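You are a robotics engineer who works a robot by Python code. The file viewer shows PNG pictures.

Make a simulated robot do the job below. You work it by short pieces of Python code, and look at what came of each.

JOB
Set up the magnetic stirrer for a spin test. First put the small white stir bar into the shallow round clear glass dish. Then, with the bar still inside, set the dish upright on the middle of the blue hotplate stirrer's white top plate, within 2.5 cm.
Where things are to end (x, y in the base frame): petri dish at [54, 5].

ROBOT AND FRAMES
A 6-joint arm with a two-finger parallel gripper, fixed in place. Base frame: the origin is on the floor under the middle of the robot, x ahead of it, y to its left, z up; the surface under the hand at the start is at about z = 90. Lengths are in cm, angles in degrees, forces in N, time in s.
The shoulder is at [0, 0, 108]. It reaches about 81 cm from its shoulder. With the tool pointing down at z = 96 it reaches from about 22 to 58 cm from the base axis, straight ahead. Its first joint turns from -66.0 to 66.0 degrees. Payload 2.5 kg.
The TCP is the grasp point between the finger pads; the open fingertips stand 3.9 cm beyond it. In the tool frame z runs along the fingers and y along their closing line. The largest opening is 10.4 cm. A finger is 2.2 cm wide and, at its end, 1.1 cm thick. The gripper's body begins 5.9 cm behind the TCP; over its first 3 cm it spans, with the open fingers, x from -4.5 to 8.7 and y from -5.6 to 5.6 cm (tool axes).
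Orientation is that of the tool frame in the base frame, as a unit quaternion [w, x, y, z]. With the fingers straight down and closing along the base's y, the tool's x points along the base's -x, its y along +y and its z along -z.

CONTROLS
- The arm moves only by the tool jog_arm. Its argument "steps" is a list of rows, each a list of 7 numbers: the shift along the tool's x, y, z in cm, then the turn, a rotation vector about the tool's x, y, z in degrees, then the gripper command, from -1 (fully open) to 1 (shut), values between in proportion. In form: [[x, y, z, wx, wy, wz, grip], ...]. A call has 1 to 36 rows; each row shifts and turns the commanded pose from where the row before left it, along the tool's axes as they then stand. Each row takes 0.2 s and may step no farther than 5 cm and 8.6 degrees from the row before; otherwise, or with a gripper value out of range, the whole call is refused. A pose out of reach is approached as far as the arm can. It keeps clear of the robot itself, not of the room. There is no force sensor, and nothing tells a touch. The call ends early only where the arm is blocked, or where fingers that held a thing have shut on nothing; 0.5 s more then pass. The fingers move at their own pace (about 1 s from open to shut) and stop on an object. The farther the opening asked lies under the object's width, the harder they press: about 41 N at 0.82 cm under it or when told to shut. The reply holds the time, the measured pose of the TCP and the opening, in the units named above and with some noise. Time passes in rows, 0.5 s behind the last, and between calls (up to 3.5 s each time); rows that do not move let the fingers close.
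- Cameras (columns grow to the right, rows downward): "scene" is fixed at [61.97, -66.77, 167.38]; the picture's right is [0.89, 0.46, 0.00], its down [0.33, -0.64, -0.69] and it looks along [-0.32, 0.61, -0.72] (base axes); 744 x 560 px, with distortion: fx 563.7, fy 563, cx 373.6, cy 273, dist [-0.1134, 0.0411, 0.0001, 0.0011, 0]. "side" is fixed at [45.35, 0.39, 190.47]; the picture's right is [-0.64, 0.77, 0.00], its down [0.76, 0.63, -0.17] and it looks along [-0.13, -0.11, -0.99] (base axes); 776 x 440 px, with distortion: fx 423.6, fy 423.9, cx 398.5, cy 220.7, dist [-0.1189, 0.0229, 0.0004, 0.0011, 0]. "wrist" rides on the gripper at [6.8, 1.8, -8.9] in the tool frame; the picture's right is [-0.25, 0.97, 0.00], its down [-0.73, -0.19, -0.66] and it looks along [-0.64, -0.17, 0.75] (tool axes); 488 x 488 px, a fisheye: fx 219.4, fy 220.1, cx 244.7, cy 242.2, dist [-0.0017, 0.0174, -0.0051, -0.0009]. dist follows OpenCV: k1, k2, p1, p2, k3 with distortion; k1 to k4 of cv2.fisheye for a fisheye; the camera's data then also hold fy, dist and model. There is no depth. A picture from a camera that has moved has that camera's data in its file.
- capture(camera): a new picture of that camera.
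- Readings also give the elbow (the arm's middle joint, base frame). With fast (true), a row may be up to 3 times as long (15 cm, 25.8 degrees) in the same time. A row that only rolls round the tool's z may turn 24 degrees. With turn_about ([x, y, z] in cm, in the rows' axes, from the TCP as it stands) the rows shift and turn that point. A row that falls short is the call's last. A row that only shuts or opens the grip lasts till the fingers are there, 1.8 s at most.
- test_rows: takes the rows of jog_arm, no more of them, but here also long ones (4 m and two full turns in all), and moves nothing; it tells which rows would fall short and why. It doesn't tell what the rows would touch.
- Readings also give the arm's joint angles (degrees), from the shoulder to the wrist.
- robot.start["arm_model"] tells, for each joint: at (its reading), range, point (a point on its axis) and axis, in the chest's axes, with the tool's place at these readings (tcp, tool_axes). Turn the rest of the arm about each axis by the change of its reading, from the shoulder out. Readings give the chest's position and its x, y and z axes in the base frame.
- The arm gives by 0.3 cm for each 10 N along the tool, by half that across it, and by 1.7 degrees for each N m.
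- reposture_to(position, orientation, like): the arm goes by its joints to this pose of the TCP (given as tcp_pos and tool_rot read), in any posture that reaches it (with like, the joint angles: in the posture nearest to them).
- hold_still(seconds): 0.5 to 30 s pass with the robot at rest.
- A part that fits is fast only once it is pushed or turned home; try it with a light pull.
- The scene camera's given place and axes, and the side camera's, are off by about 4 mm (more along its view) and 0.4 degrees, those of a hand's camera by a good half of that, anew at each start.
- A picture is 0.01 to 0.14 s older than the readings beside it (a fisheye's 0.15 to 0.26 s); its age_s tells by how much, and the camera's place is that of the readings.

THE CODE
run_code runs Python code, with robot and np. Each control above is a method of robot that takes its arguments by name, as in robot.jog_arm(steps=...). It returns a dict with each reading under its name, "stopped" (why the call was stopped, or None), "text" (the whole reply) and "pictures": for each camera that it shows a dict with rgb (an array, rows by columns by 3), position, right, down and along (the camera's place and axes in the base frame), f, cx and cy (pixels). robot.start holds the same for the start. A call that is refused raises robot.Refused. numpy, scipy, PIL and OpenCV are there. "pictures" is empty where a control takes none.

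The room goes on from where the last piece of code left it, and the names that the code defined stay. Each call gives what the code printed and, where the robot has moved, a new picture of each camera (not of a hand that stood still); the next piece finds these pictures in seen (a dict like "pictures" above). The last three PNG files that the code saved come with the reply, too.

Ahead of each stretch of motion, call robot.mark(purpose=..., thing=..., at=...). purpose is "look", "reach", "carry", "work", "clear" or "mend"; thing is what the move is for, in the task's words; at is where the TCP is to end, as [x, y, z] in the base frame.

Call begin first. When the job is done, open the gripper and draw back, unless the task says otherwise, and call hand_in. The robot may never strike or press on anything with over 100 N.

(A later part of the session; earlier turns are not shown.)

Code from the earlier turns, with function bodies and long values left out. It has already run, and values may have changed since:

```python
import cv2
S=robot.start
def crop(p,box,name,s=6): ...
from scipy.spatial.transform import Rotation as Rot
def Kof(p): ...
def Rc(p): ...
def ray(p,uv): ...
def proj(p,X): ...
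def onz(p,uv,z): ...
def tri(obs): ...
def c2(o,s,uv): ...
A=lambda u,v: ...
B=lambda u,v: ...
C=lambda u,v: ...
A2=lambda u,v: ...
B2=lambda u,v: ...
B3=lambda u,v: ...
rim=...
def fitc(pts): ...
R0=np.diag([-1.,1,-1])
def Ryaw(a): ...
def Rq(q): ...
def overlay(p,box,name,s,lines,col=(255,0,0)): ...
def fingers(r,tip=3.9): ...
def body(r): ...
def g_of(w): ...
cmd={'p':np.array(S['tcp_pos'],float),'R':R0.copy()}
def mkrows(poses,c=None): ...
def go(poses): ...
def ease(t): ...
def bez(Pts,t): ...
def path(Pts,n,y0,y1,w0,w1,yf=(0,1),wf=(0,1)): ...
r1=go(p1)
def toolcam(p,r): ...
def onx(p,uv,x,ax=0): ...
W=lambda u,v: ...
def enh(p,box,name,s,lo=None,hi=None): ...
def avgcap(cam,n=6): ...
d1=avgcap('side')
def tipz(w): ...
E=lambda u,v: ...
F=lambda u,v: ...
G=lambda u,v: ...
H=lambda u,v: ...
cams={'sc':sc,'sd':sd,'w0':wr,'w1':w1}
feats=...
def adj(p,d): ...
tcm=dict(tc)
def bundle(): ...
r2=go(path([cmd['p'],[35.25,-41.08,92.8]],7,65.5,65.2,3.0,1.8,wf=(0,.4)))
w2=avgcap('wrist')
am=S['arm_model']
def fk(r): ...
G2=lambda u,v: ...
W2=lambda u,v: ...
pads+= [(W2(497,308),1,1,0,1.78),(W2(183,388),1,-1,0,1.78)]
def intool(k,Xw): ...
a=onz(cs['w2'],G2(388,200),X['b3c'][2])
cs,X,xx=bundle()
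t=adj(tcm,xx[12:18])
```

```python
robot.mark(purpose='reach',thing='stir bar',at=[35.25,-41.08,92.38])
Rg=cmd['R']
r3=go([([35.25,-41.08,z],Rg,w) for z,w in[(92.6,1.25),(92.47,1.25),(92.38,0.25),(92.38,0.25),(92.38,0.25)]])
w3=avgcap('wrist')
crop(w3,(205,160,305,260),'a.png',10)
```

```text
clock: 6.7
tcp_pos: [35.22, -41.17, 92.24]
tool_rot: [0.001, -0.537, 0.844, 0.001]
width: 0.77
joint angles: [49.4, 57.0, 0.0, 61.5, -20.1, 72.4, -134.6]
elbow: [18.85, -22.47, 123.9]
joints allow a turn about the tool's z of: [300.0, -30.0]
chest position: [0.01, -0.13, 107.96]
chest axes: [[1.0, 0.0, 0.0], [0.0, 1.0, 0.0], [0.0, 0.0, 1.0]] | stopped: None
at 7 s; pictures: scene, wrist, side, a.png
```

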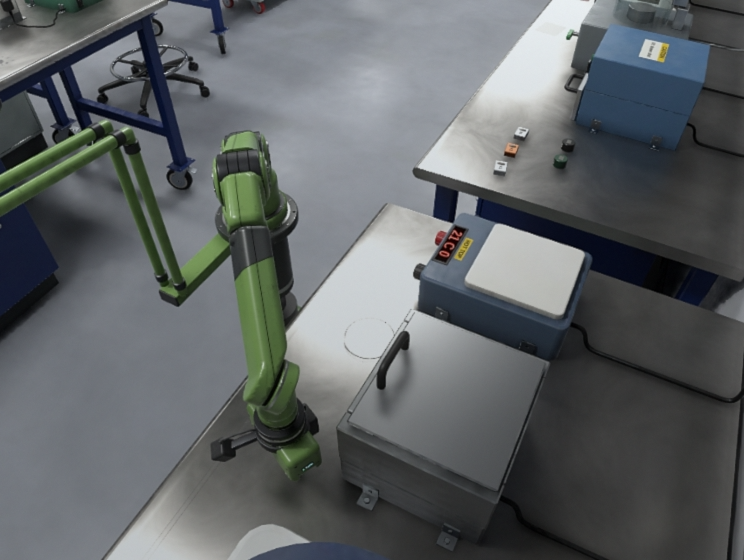

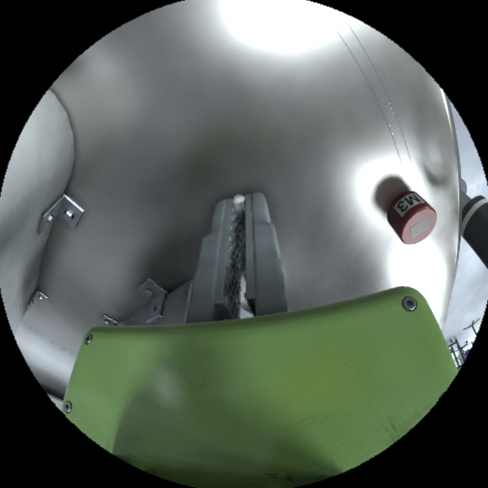

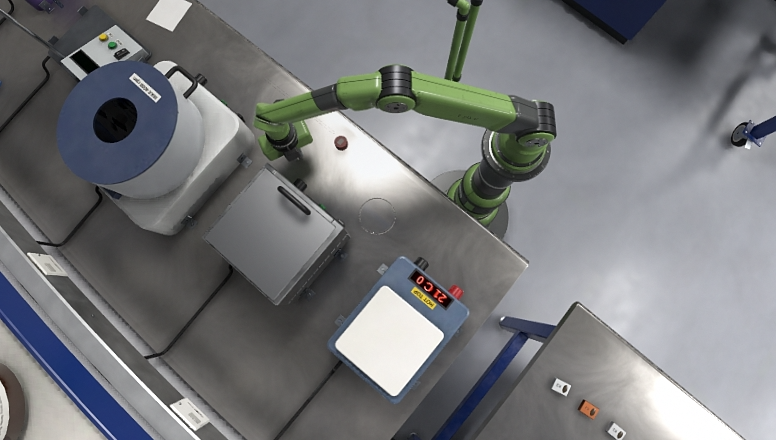

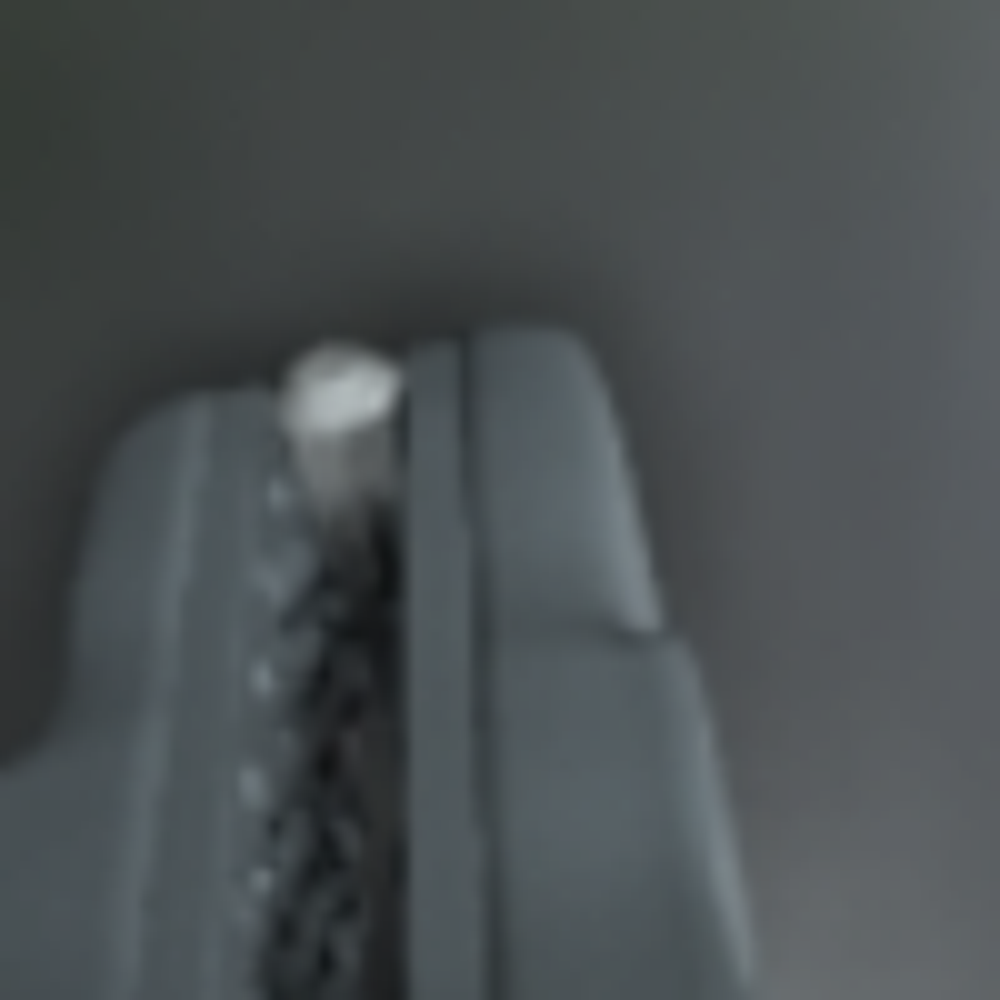

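```python
D=np.array([34.23,-15.5])
p2=path([cmd['p'],[35.0,-41.1,101],[30.5,-38,103],[32.0,-18,103],[*D,102],[*D,92.9]],20,65.2,0,.25,.25,yf=(.18,.85))
for q,Q,w in p2:
    pts=q+np.array([[2.4,5.6,-5.9],[-2.4,5.6,-5.9],[-2.4,-5.6,-5.9],[2.4,-5.6,-5.9],[-4.5,2,-6],[-4.5,-2,-6]])@Q.T
    print(q.round(1),pts[:,0].max().round(1))
rows=np.array(mkrows(p2));print(np.linalg.norm(rows[:,:3],axis=1).max(),np.abs(rows[:,5]).max())
tr=robot.test_rows(steps=rows.tolist())['text'];print(tr)
if 'every row' in tr:
    robot.mark(purpose='carry',thing='stir bar',at=[*map(float,D),92.9])
    r4=go(p2)
    w4=avgcap('wrist')
    enh(w4,(140,110,350,320),'a.png',5)
```

```text
[ 35.2 -41.1  92.6] 41.3
[ 35.2 -41.1  93.4] 41.3
[ 35.1 -41.   94.6] 41.2
[ 34.8 -40.6  96.2] 40.9
[ 34.3 -39.8  97.8] 40.4
[ 33.7 -38.3  99.3] 39.8
[ 33.2 -36.2 100.5] 39.2
[ 32.8 -33.8 101.2] 38.6
[ 32.6 -31.1 101.7] 38.1
[ 32.5 -28.4 101.9] 37.7
[ 32.6 -25.6 101.8] 37.5
[ 32.7 -22.9 101.6] 37.7
[ 33.  -20.4 101. ] 37.9
[ 33.4 -18.2 100. ] 38.1
[ 33.8 -16.7  98.5] 38.4
[ 34.  -15.9  96.7] 38.6
[ 34.2 -15.6  95.1] 38.7
[ 34.2 -15.5  93.9] 38.7
[ 34.2 -15.5  93.2] 38.7
[ 34.2 -15.5  92.9] 38.7
2.7666803377714593 7.278455129121613
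every row is in reach
clock: 11.1
tcp_pos: [34.25, -15.25, 92.77]
tool_rot: [-0.003, 0.002, 1.0, 0.001]
width: 0.77
joint angles: [24.2, 32.5, 0.0, 112.7, -10.6, 40.7, -34.5]
elbow: [18.08, -8.26, 134.53]
joints allow a turn about the tool's z of: [200.0, -130.0]
chest position: [0.01, -0.13, 107.96]
chest axes: [[1.0, 0.0, 0.0], [0.0, 1.0, 0.0], [0.0, 0.0, 1.0]] | stopped: None
at 11 s; pictures: scene, wrist, side, a.png
```

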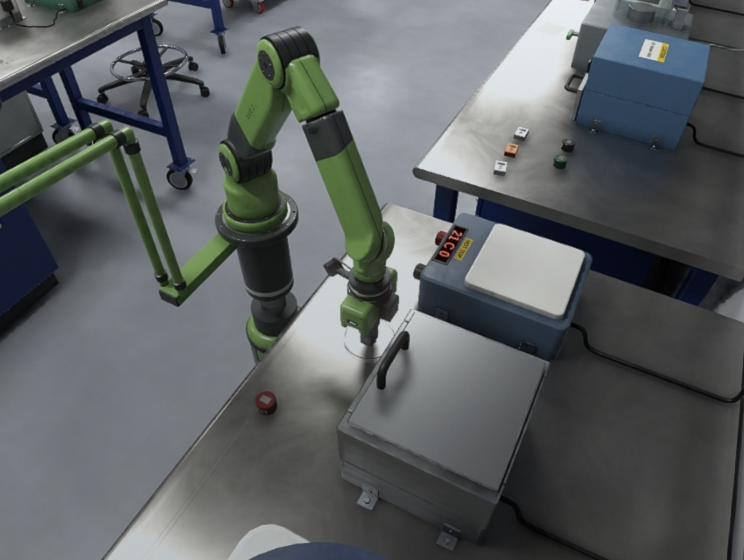

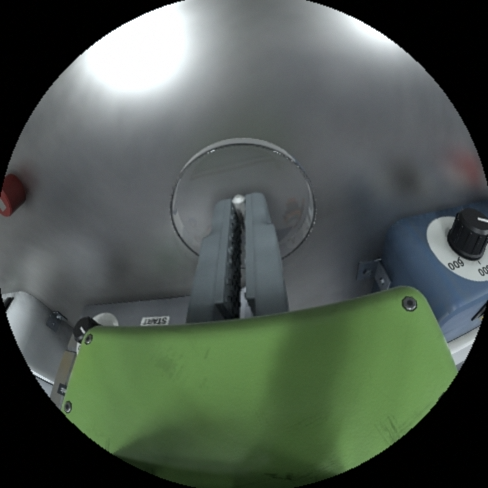

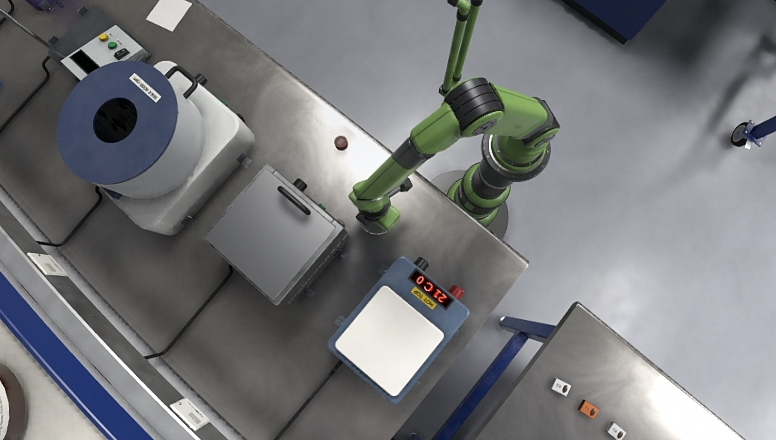

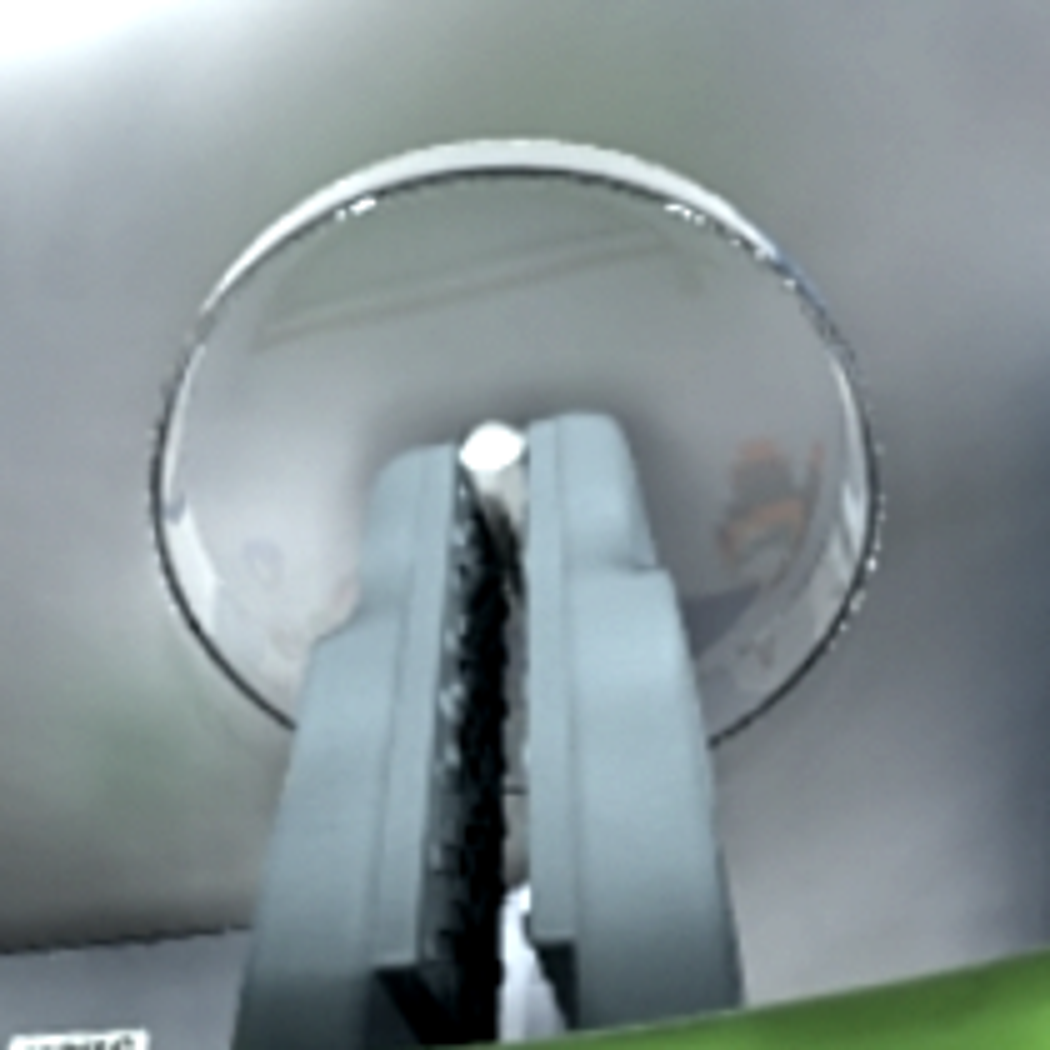

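```python
t=adj(tcm,xx[12:18])
V=lambda u,v:c2((140,110),5,(u,v))
rim4=[V(*q) for q in[(520,173),(440,177),(380,193),(620,184),(290,235),(230,293),(170,405),(157,500),(170,575),(205,645),(260,703),(288,724),(513,791),(730,731),(790,685),(845,610),(872,520),(866,430),(835,345)]]
for z in(1.2,1.4,1.6,1.8,2.0): print(z,fitc(onz(t,rim4,z)))
print('rim radius from fixed cams',[fitc(onz(cs[k],rim[n],91.29)) for k,n in(('sc','scene'),('sd','side'),('w0','wrist'))])
for z in (2.6,2.8,3.0,3.2): print(z,onz(t,[V(520,139),V(400,155),V(640,156)],z).round(2))
```

```text
1.2 (array([0.13, 0.  , 4.15]), np.float64(0.039))
1.4 (array([-0.  , -0.04,  4.24]), np.float64(0.04))
1.6 (array([-0.14, -0.07,  4.32]), np.float64(0.04))
1.8 (array([-0.27, -0.11,  4.4 ]), np.float64(0.041))
2.0 (array([-0.4 , -0.15,  4.48]), np.float64(0.042))
rim radius from fixed cams [(array([ 34.25, -15.42,   4.34]), np.float64(0.05)), (array([ 34.31, -15.48,   4.3 ]), np.float64(0.029)), (array([ 34.13, -15.54,   4.23]), np.float64(0.044))]
2.6 [[ 4.14  1.13  2.6 ]
 [ 4.31 -0.14  2.6 ]
 [ 3.66  2.31  2.6 ]]
2.8 [[ 4.09  1.11  2.8 ]
 [ 4.26 -0.17  2.8 ]
 [ 3.6   2.31  2.8 ]]
3.0 [[ 4.04  1.1   3.  ]
 [ 4.22 -0.21  3.  ]
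 [ 3.54  2.32  3.  ]]
3.2 [[ 4.    1.09  3.2 ]
 [ 4.17 -0.24  3.2 ]
 [ 3.49  2.33  3.2 ]]
at 11 s; pictures: none, as the robot has not moved
```

```python
D2=np.array([34.3,-15.55])
robot.mark(purpose='clear',thing='stir bar',at=[34.3,-15.55,96.3])
r5=go([([*(D+(D2-D)*f),z],R0,w) for f,z,w in[(0,92.9,1.4),(0,93.3,1.9),(.2,94.3,3.0),(.5,95.4,4.8),(.8,96.1,7.5),(1,96.3,10.4)]])
w5=avgcap('wrist')
enh(w5,(130,90,360,300),'a.png',4)
```

```text
clock: 12.8
tcp_pos: [34.16, -15.38, 96.26]
tool_rot: [-0.002, 0.002, 1.0, 0.001]
width: 10.42
joint angles: [24.2, 28.2, 0.0, 111.3, -12.4, 47.3, -36.4]
elbow: [16.47, -7.28, 135.74]
joints allow a turn about the tool's z of: [210.0, -130.0]
chest position: [0.01, -0.13, 107.96]
chest axes: [[1.0, 0.0, 0.0], [0.0, 1.0, 0.0], [0.0, 0.0, 1.0]] | stopped: None
at 13 s; pictures: scene, wrist, side, a.png
```

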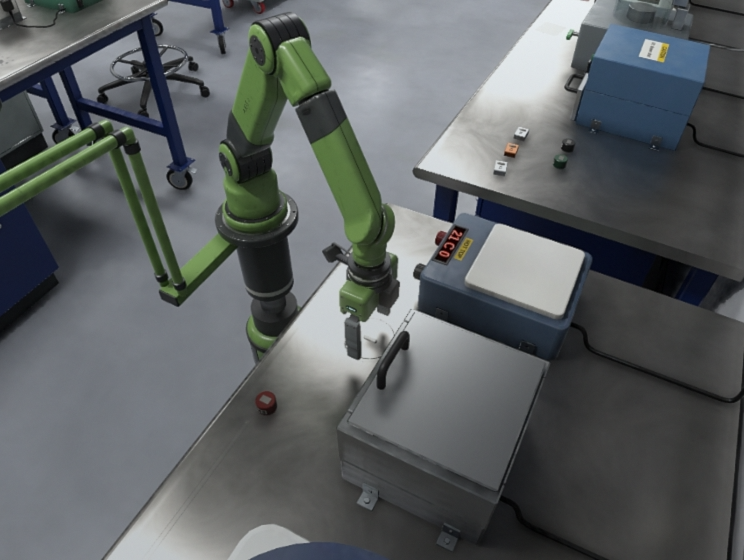

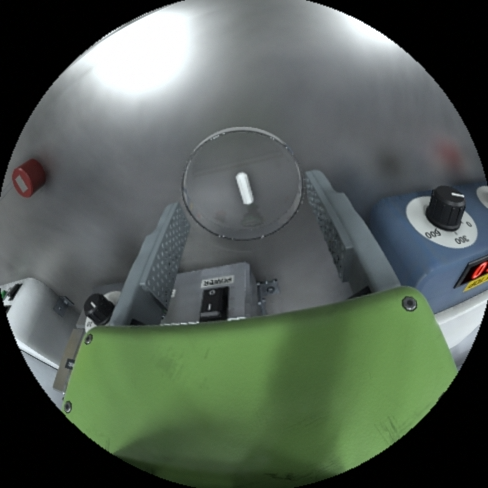

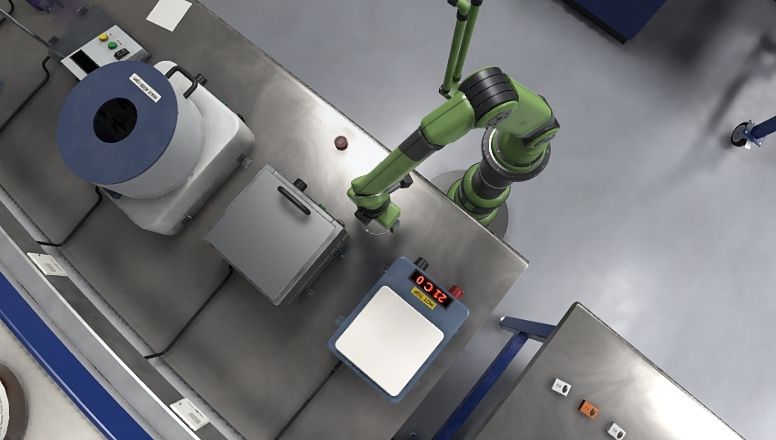

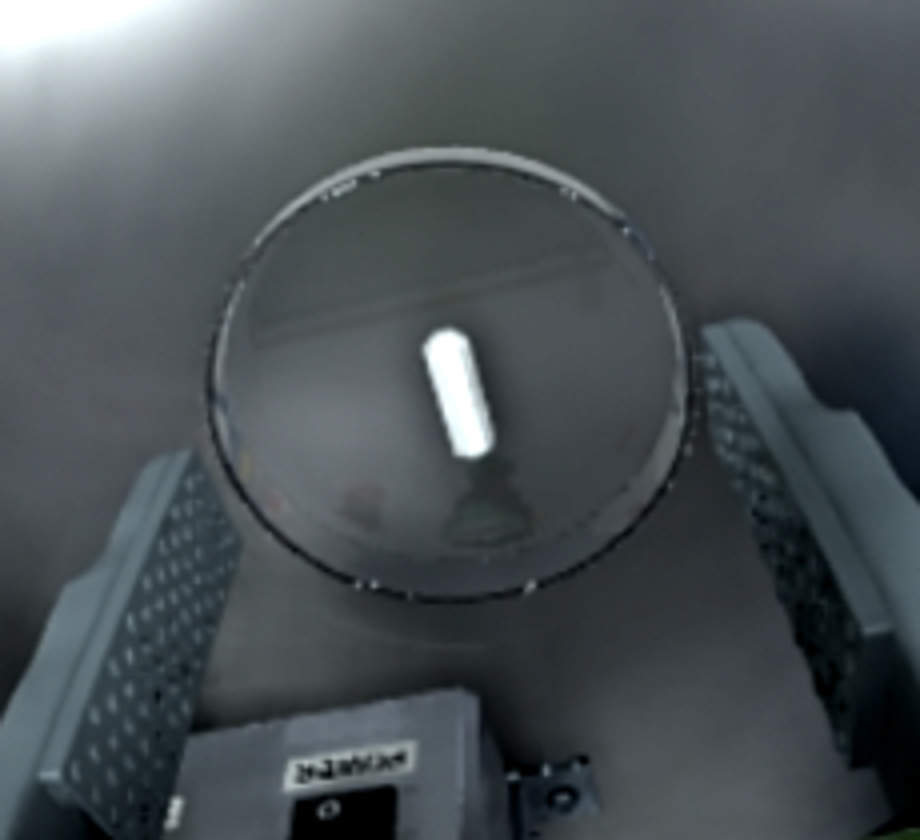

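```python
V5=lambda u,v:c2((130,90),4,(u,v))
rim5=[V5(*q) for q in[(450,164),(400,169),(530,175),(290,217),(222,320),(211,390),(222,460),(260,523),(320,569),(390,594),(450,601),(510,594),(590,560),(650,508),(684,440),(690,380),(672,300)]]
for z in(4.6,4.8,5.0,5.2): print(z,fitc(onz(t,rim5,z)))
print(onz(t,V5(459,393),5.6))
G0=np.array([53.95,5.0])
p3=path([[*D2,93.9],[*D2,104],[33.5,-13,109],[37,0,109],[50,4.5,109],[*G0,109],[*G0,104.2]],24,0,0,8.2,8.2)
for q,Q,w in p3: print(q.round(1),'dish bottom',(q[2]-3.8).round(1),'dist to box corner',np.hypot(max(42.1-q[0],0),max(q[1]+17.1,0)).round(1))
c={'p':cmd['p'],'R':cmd['R']}
print(robot.test_rows(steps=mkrows(p3))['text'])
```

```text
4.6 (array([-0.1 , -0.12,  4.31]), np.float64(0.05))
4.8 (array([-0.2 , -0.15,  4.37]), np.float64(0.05))
5.0 (array([-0.3 , -0.18,  4.43]), np.float64(0.051))
5.2 (array([-0.41, -0.21,  4.5 ]), np.float64(0.052))
[-0.29216863  0.01147214  5.6       ]
[ 34.3 -15.5  94.1] dish bottom 90.3 dist to box corner 8.0
[ 34.3 -15.5  94.7] dish bottom 90.9 dist to box corner 8.0
[ 34.3 -15.5  95.7] dish bottom 91.9 dist to box corner 8.0
[ 34.3 -15.4  96.9] dish bottom 93.1 dist to box corner 8.0
[ 34.3 -15.2  98.5] dish bottom 94.7 dist to box corner 8.1
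[ 34.3 -14.8 100.2] dish bottom 96.4 dist to box corner 8.1
[ 34.4 -14.  102.1] dish bottom 98.3 dist to box corner 8.3
[ 34.8 -12.7 103.8] dish bottom 100.0 dist to box corner 8.5
[ 35.4 -11.  105.3] dish bottom 101.5 dist to box corner 9.0
[ 36.4  -9.1 106.4] dish bottom 102.6 dist to box corner 9.8
[ 37.6  -7.1 107.3] dish bottom 103.5 dist to box corner 11.0
[ 39.1  -5.1 107.8] dish bottom 104.0 dist to box corner 12.4
[ 40.8  -3.2 108.2] dish bottom 104.4 dist to box corner 14.0
[ 42.6  -1.4 108.4] dish bottom 104.6 dist to box corner 15.7
[ 44.4   0.2 108.5] dish bottom 104.7 dist to box corner 17.3
[ 46.3   1.5 108.5] dish bottom 104.7 dist to box corner 18.6
[ 48.2   2.7 108.4] dish bottom 104.6 dist to box corner 19.8
[ 50.    3.6 108.1] dish bottom 104.3 dist to box corner 20.7
[ 51.6   4.3 107.6] dish bottom 103.8 dist to box corner 21.4
[ 52.9   4.7 106.9] dish bottom 103.1 dist to box corner 21.8
[ 53.6   4.9 105.9] dish bottom 102.1 dist to box corner 22.0
[ 53.9   5.  105. ] dish bottom 101.2 dist to box corner 22.1
[ 53.9   5.  104.4] dish bottom 100.6 dist to box corner 22.1
[ 54.    5.  104.2] dish bottom 100.4 dist to box corner 22.1
every row is in reach
at 13 s; pictures: scene, wrist, side
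```

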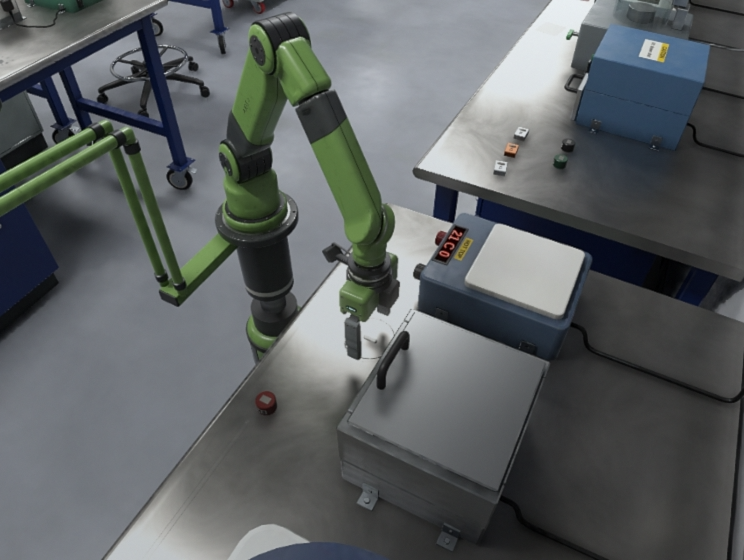

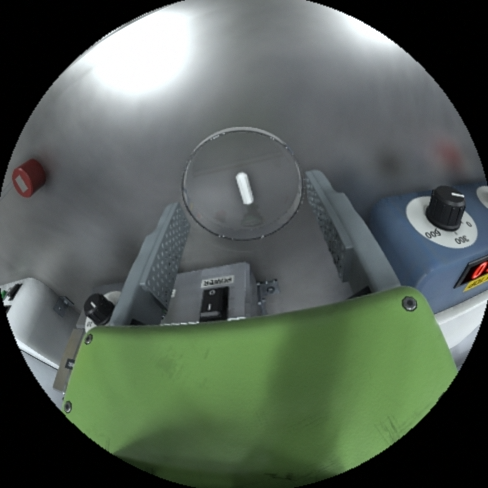

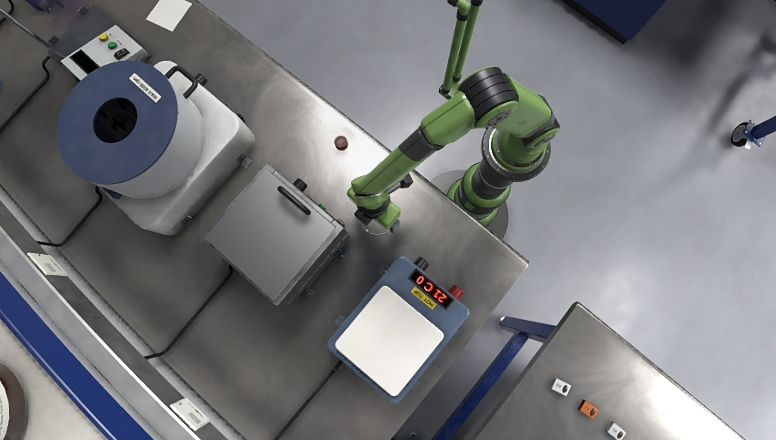

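```python
from scipy.ndimage import map_coordinates
def ringpts(img,cam,c,z,r,angs):
    g=img['rgb'].astype(float).mean(2);out=[]
    for a in angs:
        rs=np.linspace(r-.2,r+.2,41);X_=np.c_[c[0]+rs*np.cos(np.radians(a)),c[1]+rs*np.sin(np.radians(a)),np.full(41,z)]
        uv=proj(cam,X_);v=map_coordinates(g,[uv[:,1],uv[:,0]],order=3);i=v.argmin()
        if 2<i<38 and min(v[0],v[-1])-v[i]>8: out.append(uv[i])
    return np.array(out)
angs=np.r_[np.arange(-15,35,4),np.arange(85,140,3),np.arange(-135,-60,3)]
q4=ringpts(w4,t,(-.07,-.05),1.5,4.28,angs);q5=ringpts(w5,t,(-.2,-.15),4.8,4.37,angs);q5a=ringpts(w5,t,(-.2,-.15),4.8,4.37,np.arange(0,360,4))
print(len(q4),len(q5),len(q5a))
for z in(1.2,1.4,1.6): print(z,fitc(onz(t,q4,z)),fitc(onz(t,q5,z+3.4)),fitc(onz(t,q5a,z+3.4)))
def camat(p,R):
    q=dict(t);q['position']=np.array(p)+R@t['position']
    for k in('right','down','along'): q[k]=R@t[k]
    return q
c5=camat(cmd['p'],R0);c5['rgb']=w5['rgb']
print('red label predicted',proj(c5,X['red']),proj(adj(w5,xx[12:18]),X['red']),'if 0.3 lower',proj(camat(cmd['p']-[0,0,.3],R0),X['red']))
overlay(c5,(5,150,55,205),'a.png',14,[[X['red']-[.2,0,0],X['red']+[.2,0,0]],[X['red']-[0,.2,0],X['red']+[0,.2,0]]],(0,255,0))
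s5=avgcap('scene');s5c=dict(cs['sc']);s5c['rgb']=s5['rgb']
overlay(s5c,(330,290,410,370),'b.png',11,fingers({'tcp_pos':cmd['p'],'tool_rot':[0,0,1,0],'width':10.4}))
print(fk(r4),fk(r5))
```

```text
52 49 66
1.2 (array([ 0.16, -0.  ,  4.14]), np.float64(0.028)) (array([-0.07, -0.1 ,  4.28]), np.float64(0.026)) (array([-0.09, -0.1 ,  4.29]), np.float64(0.031))
1.4 (array([ 0.02, -0.04,  4.23]), np.float64(0.028)) (array([-0.17, -0.13,  4.35]), np.float64(0.026)) (array([-0.19, -0.13,  4.36]), np.float64(0.032))
1.6 (array([-0.11, -0.08,  4.31]), np.float64(0.029)) (array([-0.27, -0.16,  4.41]), np.float64(0.027)) (array([-0.29, -0.16,  4.42]), np.float64(0.032))
red label predicted [ 22.50508612 179.66897365] [ 22.96088916 182.42866228] if 0.3 lower [ 20.41181569 181.2842127 ]
(array([ 34.29, -15.42,  92.9 ]), array([ 0.05,  0.25, -0.12])) (array([ 34.26, -15.4 ,  96.19]), array([ 0.03,  0.15, -0.11]))
at 13 s; pictures: a.png, b.png
```

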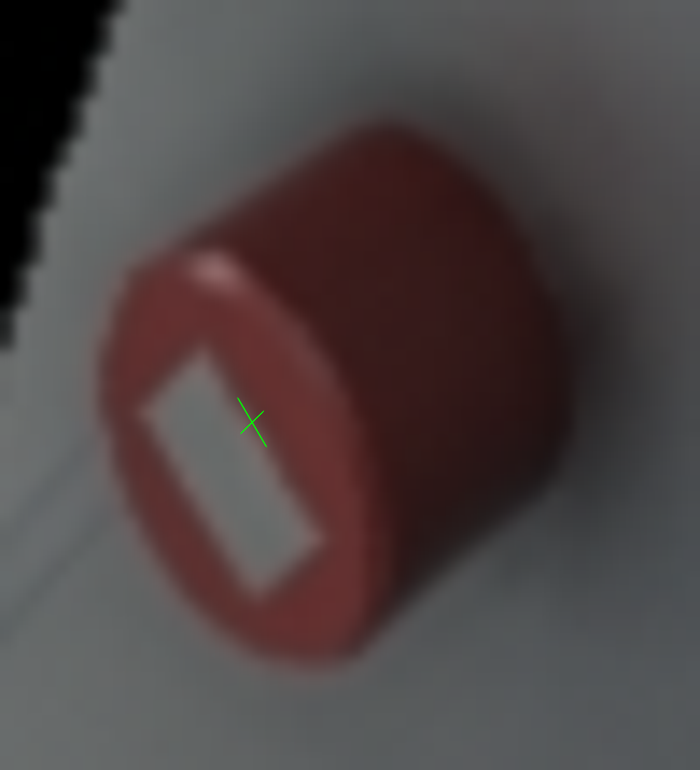

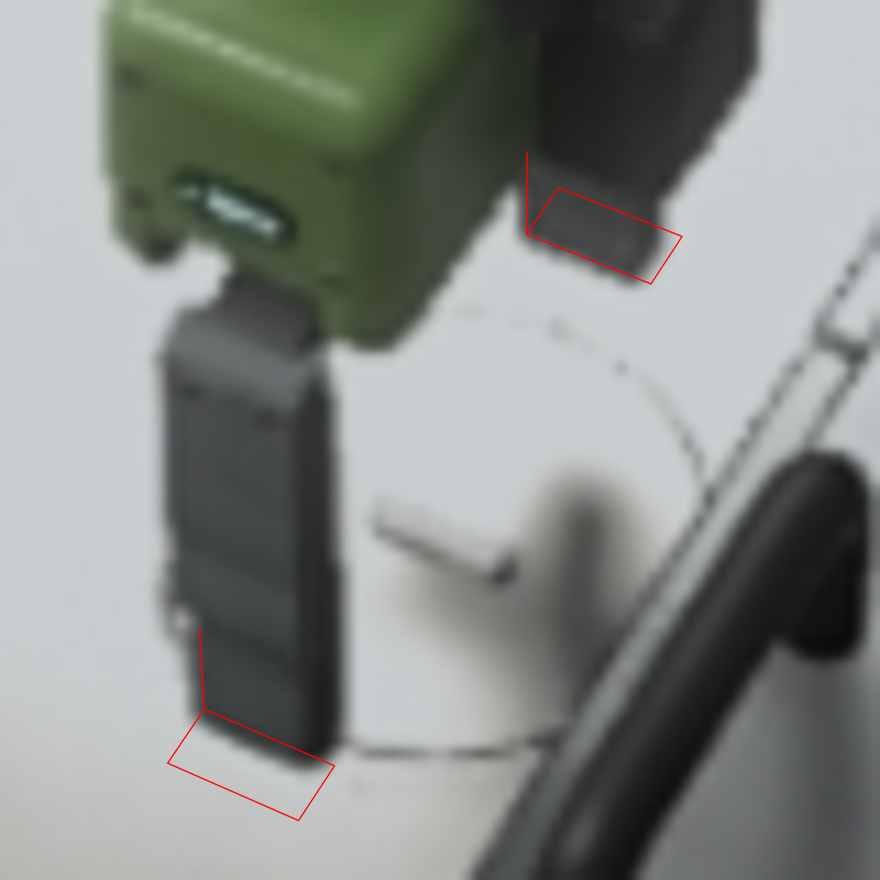

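```python
D3=D2+[.07,-.08]
robot.mark(purpose='reach',thing='glass dish',at=[*map(float,D3),94.0])
r6=go([([*(D2+(D3-D2)*f),z],R0,w) for f,z,w in[(.4,95.95,10.4),(.9,95.25,10.4),(1,94.6,10.0),(1,94.25,9.5),(1,94.08,9.0),(1,94.0,8.3),(1,94.0,8.3),(1,94.0,8.3)]])
w6=avgcap('wrist')
enh(w6,(130,100,360,310),'a.png',4)
```

```text
clock: 14.9
tcp_pos: [34.55, -15.66, 93.92]
tool_rot: [-0.002, 0.002, 1.0, 0.0]
width: 8.8
joint angles: [24.4, 31.3, 0.0, 111.8, -11.2, 43.1, -35.4]
elbow: [17.87, -8.21, 134.74]
joints allow a turn about the tool's z of: [200.0, -130.0]
chest position: [0.01, -0.13, 107.96]
chest axes: [[1.0, 0.0, 0.0], [0.0, 1.0, 0.0], [0.0, 0.0, 1.0]] | stopped: None
at 15 s; pictures: scene, wrist, side, a.png
```

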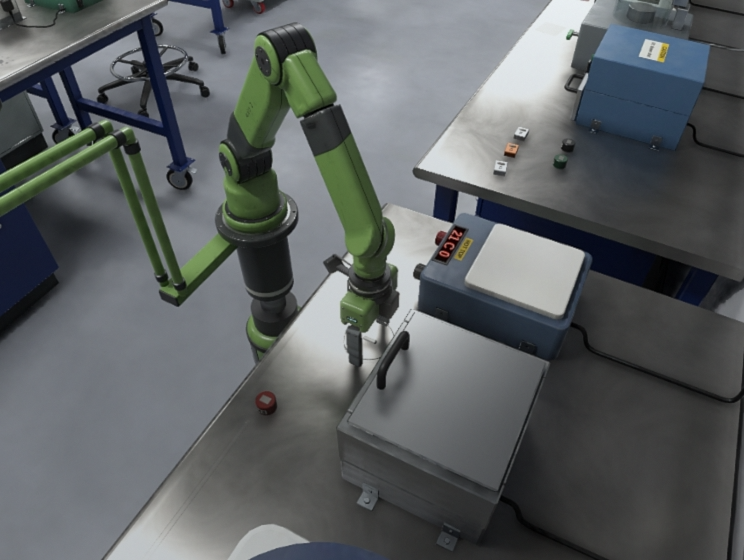

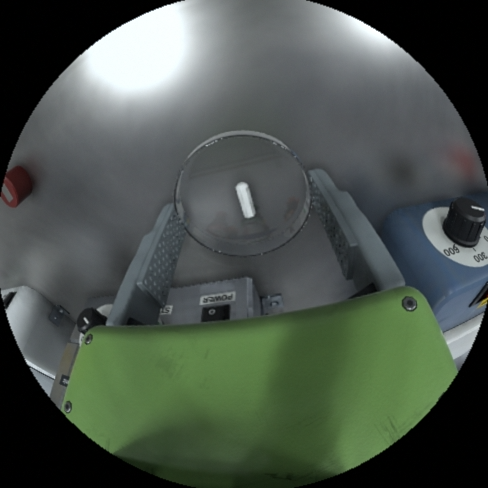

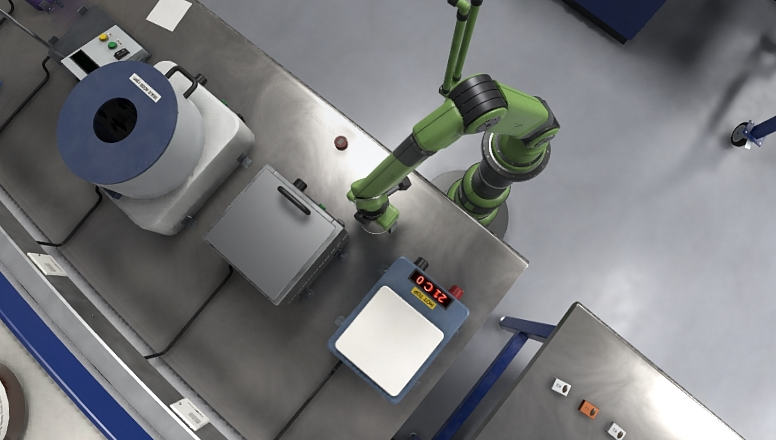

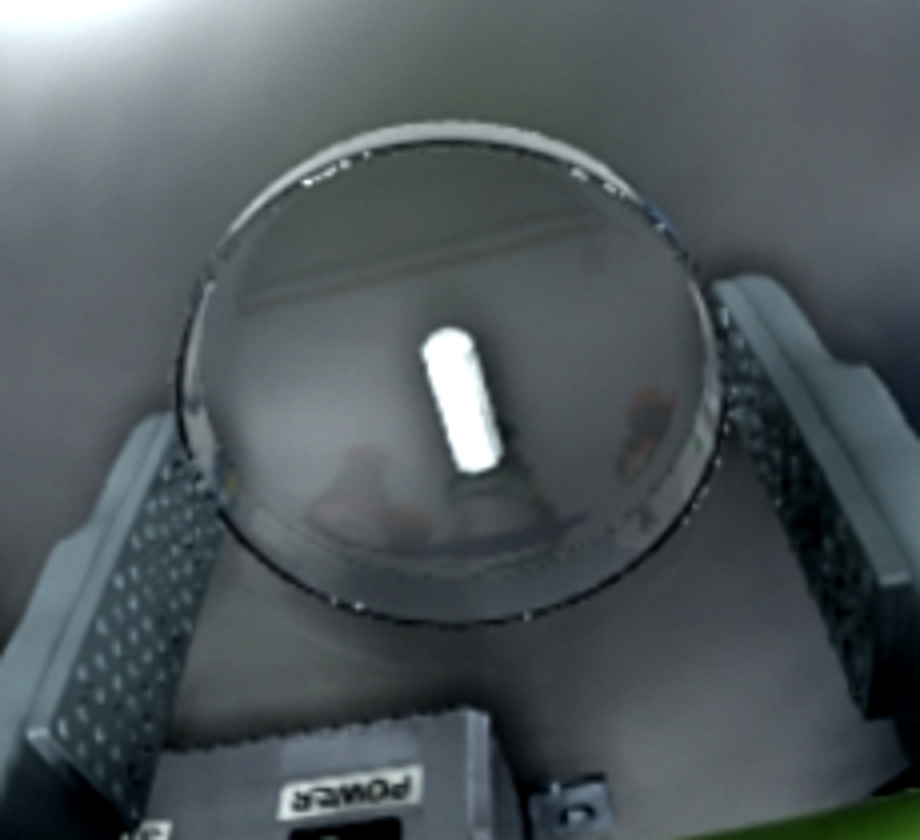

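```python
q6=ringpts(w6,t,(0,0),2.55,4.29,np.arange(0,360,4))
for z in(2.4,2.55,2.7):print(z,fitc(onz(t,q6,z)))
G0=np.array([53.95,5.0])
p3=path([cmd['p'],[*D3,104],[33.5,-13,109],[37,0,109],[50,4.5,109],[*G0,109],[*G0,104.3]],24,0,0,8.3,8.3)
robot.mark(purpose='carry',thing='glass dish with the stir bar',at=[53.95,5.0,103.45])
r7=go(p3)
w7=avgcap('wrist');s7=avgcap('scene')
enh(w7,(90,70,400,330),'a.png',3)
enh(s7,(455,205,605,330),'b.png',7)
```

```text
2.4 (array([0.17, 0.01, 4.24]), np.float64(0.033))
2.55 (array([ 0.08, -0.02,  4.3 ]), np.float64(0.034))
2.7 (array([-0.01, -0.04,  4.36]), np.float64(0.034))
clock: 20.0
tcp_pos: [53.97, 4.9, 104.28]
tool_rot: [-0.002, 0.002, 1.0, 0.001]
width: 8.8
joint angles: [-5.2, 50.6, 0.0, 49.1, -29.2, 96.5, -23.9]
elbow: [27.06, 2.34, 126.79]
joints allow a turn about the tool's z of: [190.0, -140.0]
chest position: [0.01, -0.13, 107.96]
chest axes: [[1.0, 0.0, 0.0], [0.0, 1.0, 0.0], [0.0, 0.0, 1.0]] | stopped: None
at 20 s; pictures: scene, wrist, side, a.png, b.png
```

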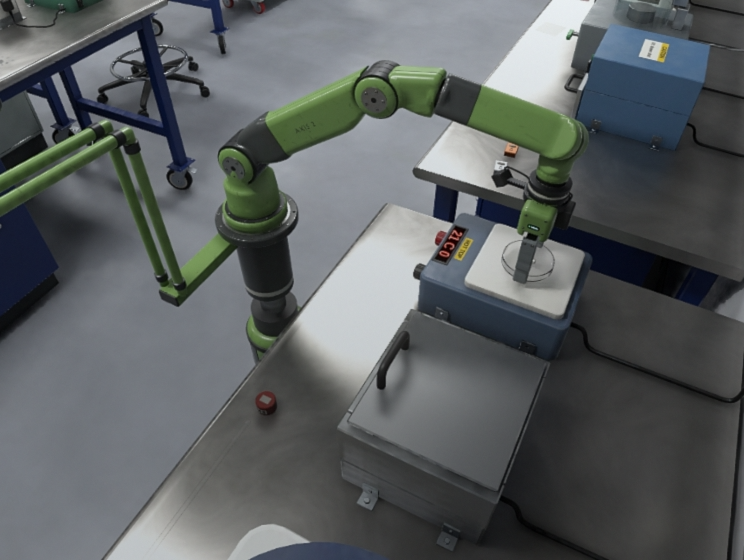

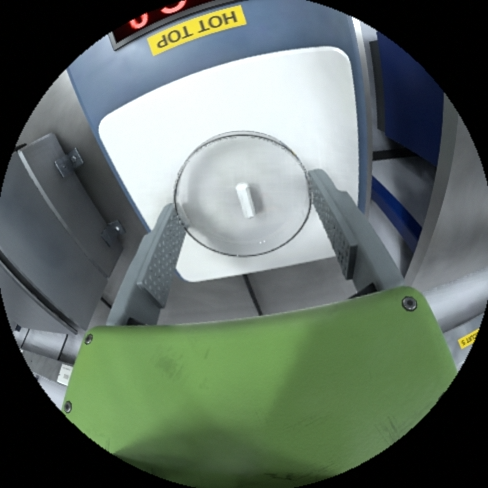

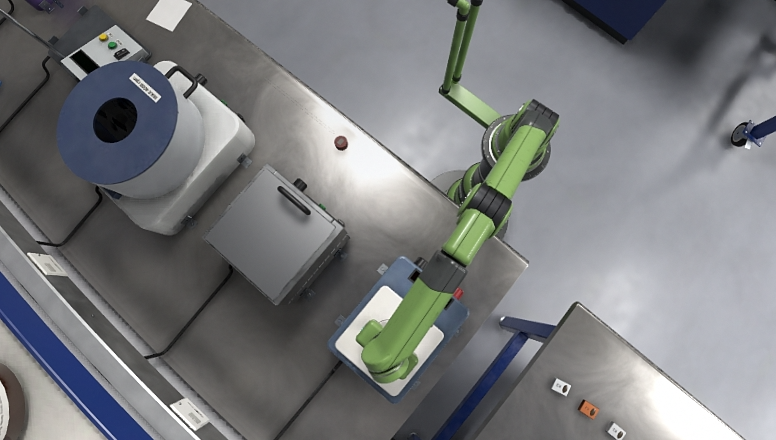

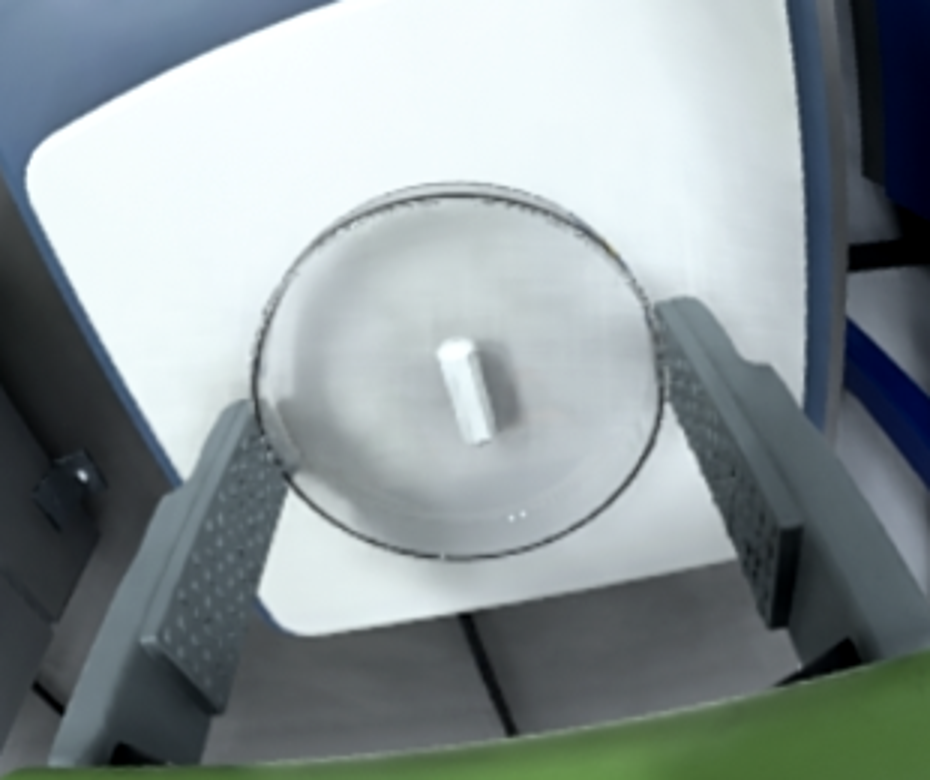

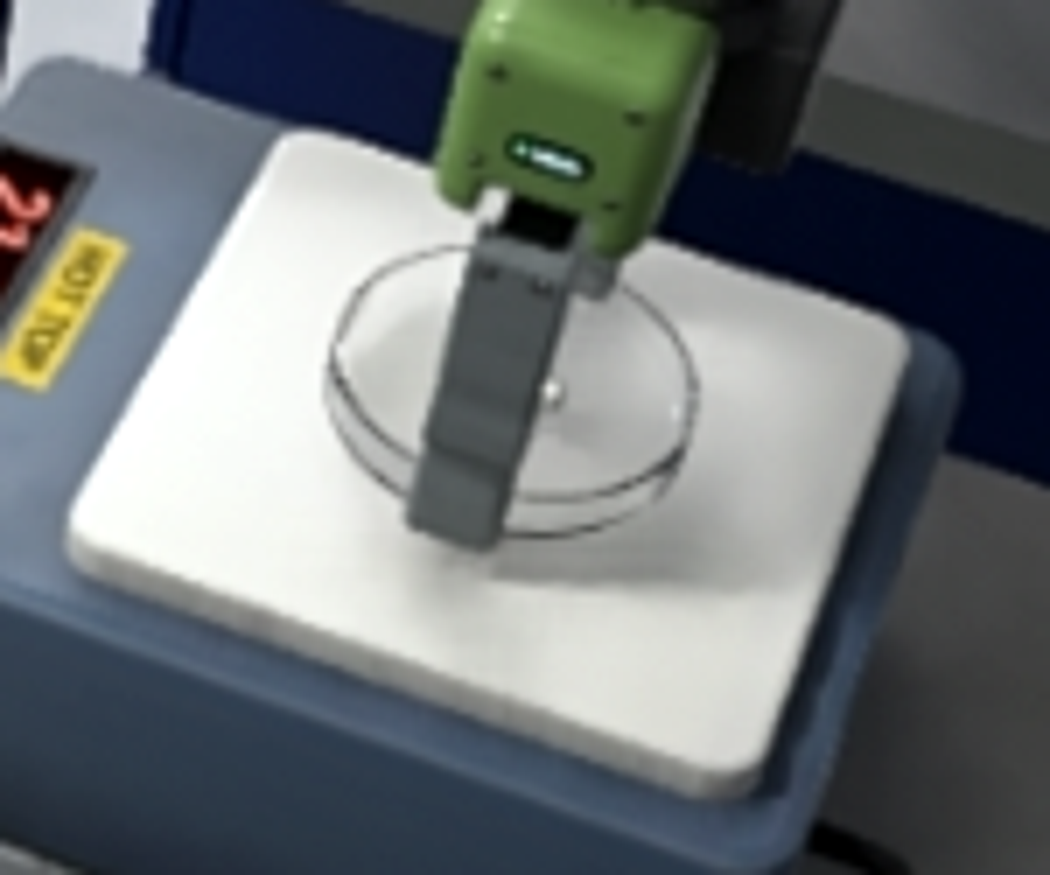

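```python
def outline(img,seed,thr):
    g=cv2.resize(img['rgb'][...,0],None,fx=4,fy=4,interpolation=cv2.INTER_CUBIC);m=(g>thr).astype(np.uint8)
    n,l=cv2.connectedComponents(m);m=(l==l[seed[1]*4,seed[0]*4]).astype(np.uint8)
    c=max(cv2.findContours(m,cv2.RETR_EXTERNAL,cv2.CHAIN_APPROX_NONE)[0],key=len)[:,0].astype(float);return (c+.5)/4-.5
def edges(Xp,c):
    d=Xp[:,:2]-c;o=[]
    for ax in(0,1):
        for s in(-1,1):
            m=(s*d[:,ax]>7.6)&(s*d[:,ax]<9.5)&(abs(d[:,1-ax])<6.5);o.append(np.median(Xp[m,ax]) if m.any() else np.nan)
    return np.round(o,2),round(o[1]-o[0],2),round(o[3]-o[2],2)
print('side',edges(onz(cs['sd'],outline(d1,(390,340),165),99.57),[54,5]))
ow=np.r_[outline(w7,(280,90),170),outline(w7,(200,268),160)]
for z in(4.4,4.6,4.8,5.0):print(z,edges(onz(t,ow,z),[0,0]))
q7=ringpts(w7,t,(0,0),2.55,4.29,np.arange(0,360,4));print(fitc(onz(t,q7,2.55)))
S7=lambda u,v:c2((455,205),7,(u,v))
top=[S7(*q) for q in[(465,246),(400,260),(350,305),(333,350),(350,400),(410,458),(550,500),(620,490),(670,460),(696,400),(680,345),(630,290)]]
bot=[S7(*q) for q in[(327,400),(350,450),(405,497),(510,535),(560,535),(620,520),(660,492)]]
for z in(101.5,101.75,102):print('top',z,fitc(onz(cs['sc'],top,z)))
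cc=fitc(onz(cs['sc'],top,101.75))[0]
for z in(100.3,100.5,100.7):print('bot',z,np.hypot(*(onz(cs['sc'],bot,z)[:,:2]-cc[:2]).T).round(2))
```

```text
side (array([45.47, 62.29, -3.49, 13.33]), np.float64(16.82), np.float64(16.82))
4.4 (array([-8.01,  8.37, -8.15,  8.24]), np.float64(16.38), np.float64(16.4))
4.6 (array([-8.23,  8.39, -8.3 ,  8.34]), np.float64(16.62), np.float64(16.64))
4.8 (array([-8.45,  8.42, -8.45,  8.43]), np.float64(16.87), np.float64(16.89))
5.0 (array([-8.68,  8.44, -8.6 ,  8.53]), np.float64(17.11), np.float64(17.13))
(array([ 0.11, -0.  ,  4.3 ]), np.float64(0.05))
top 101.5 (array([53.86,  5.02,  4.36]), np.float64(0.039))
top 101.75 (array([53.89,  4.75,  4.34]), np.float64(0.039))
top 102 (array([53.92,  4.48,  4.33]), np.float64(0.039))
bot 100.3 [4.3  4.21 4.11 4.17 4.16 4.2  4.24]
bot 100.5 [4.35 4.33 4.29 4.37 4.34 4.32 4.31]
bot 100.7 [4.41 4.46 4.47 4.56 4.51 4.45 4.38]
at 20 s; pictures: none, as the robot has not moved
```

```python
G1=G0+[.05,.05]
down=[([*(G0+(G1-G0)*f),z],R0,8.3) for f,z in[(.4,103.95),(.8,103.62),(1,103.44),(1,103.38)]]
rel=[([*G1,103.38],R0,9.35),([*G1,103.6],R0,10.0)]+path([[*G1,103.6],[*G1,110],[52,4.5,113],[43,1,118]],11,0,0,10.4,10.4)
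tr=robot.test_rows(steps=mkrows(down+rel))['text'];print(tr)
assert 'every row' in tr
robot.mark(purpose='carry',thing='glass dish with the stir bar',at=[54.0,5.05,103.38])
r8=go(down)
assert r8['stopped'] is None and abs(r8['tcp_pos'][2]-103.36)<.3 and abs(r8['width']-8.8)<.2
robot.mark(purpose='clear',thing='glass dish',at=[43,1,118])
r9=go(rel)
s9=avgcap('scene');w9=avgcap('wrist');d9=avgcap('side')
enh(s9,(455,205,605,330),'a.png',7)
enh(d9,(325,275,455,405),'b.png',7)
```

```text
every row is in reach
clock: 21.1
tcp_pos: [54.14, 4.96, 103.64]
tool_rot: [-0.001, 0.002, 1.0, 0.0]
width: 8.8
joint angles: [-5.3, 50.7, 0.0, 49.9, -28.7, 95.2, -23.2]
elbow: [27.11, 2.37, 127.14]
joints allow a turn about the tool's z of: [190.0, -150.0]
chest position: [0.0, -0.13, 107.96]
chest axes: [[1.0, 0.0, 0.0001], [0.0, 1.0, 0.0], [-0.0001, 0.0, 1.0]] | stopped: None
clock: 24.3
tcp_pos: [42.96, 1.02, 117.97]
tool_rot: [-0.001, 0.003, 1.0, 0.0]
width: 10.39
joint angles: [-1.3, 24.1, 0.0, 68.1, -33.8, 106.5, -32.2]
elbow: [16.09, 0.38, 137.18]
joints allow a turn about the tool's z of: [200.0, -140.0]
chest position: [0.01, -0.13, 107.96]
chest axes: [[1.0, 0.0, 0.0], [0.0, 1.0, 0.0], [0.0, 0.0, 1.0]] | stopped: None
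at 24 s; pictures: scene, wrist, side, a.png, b.png
```

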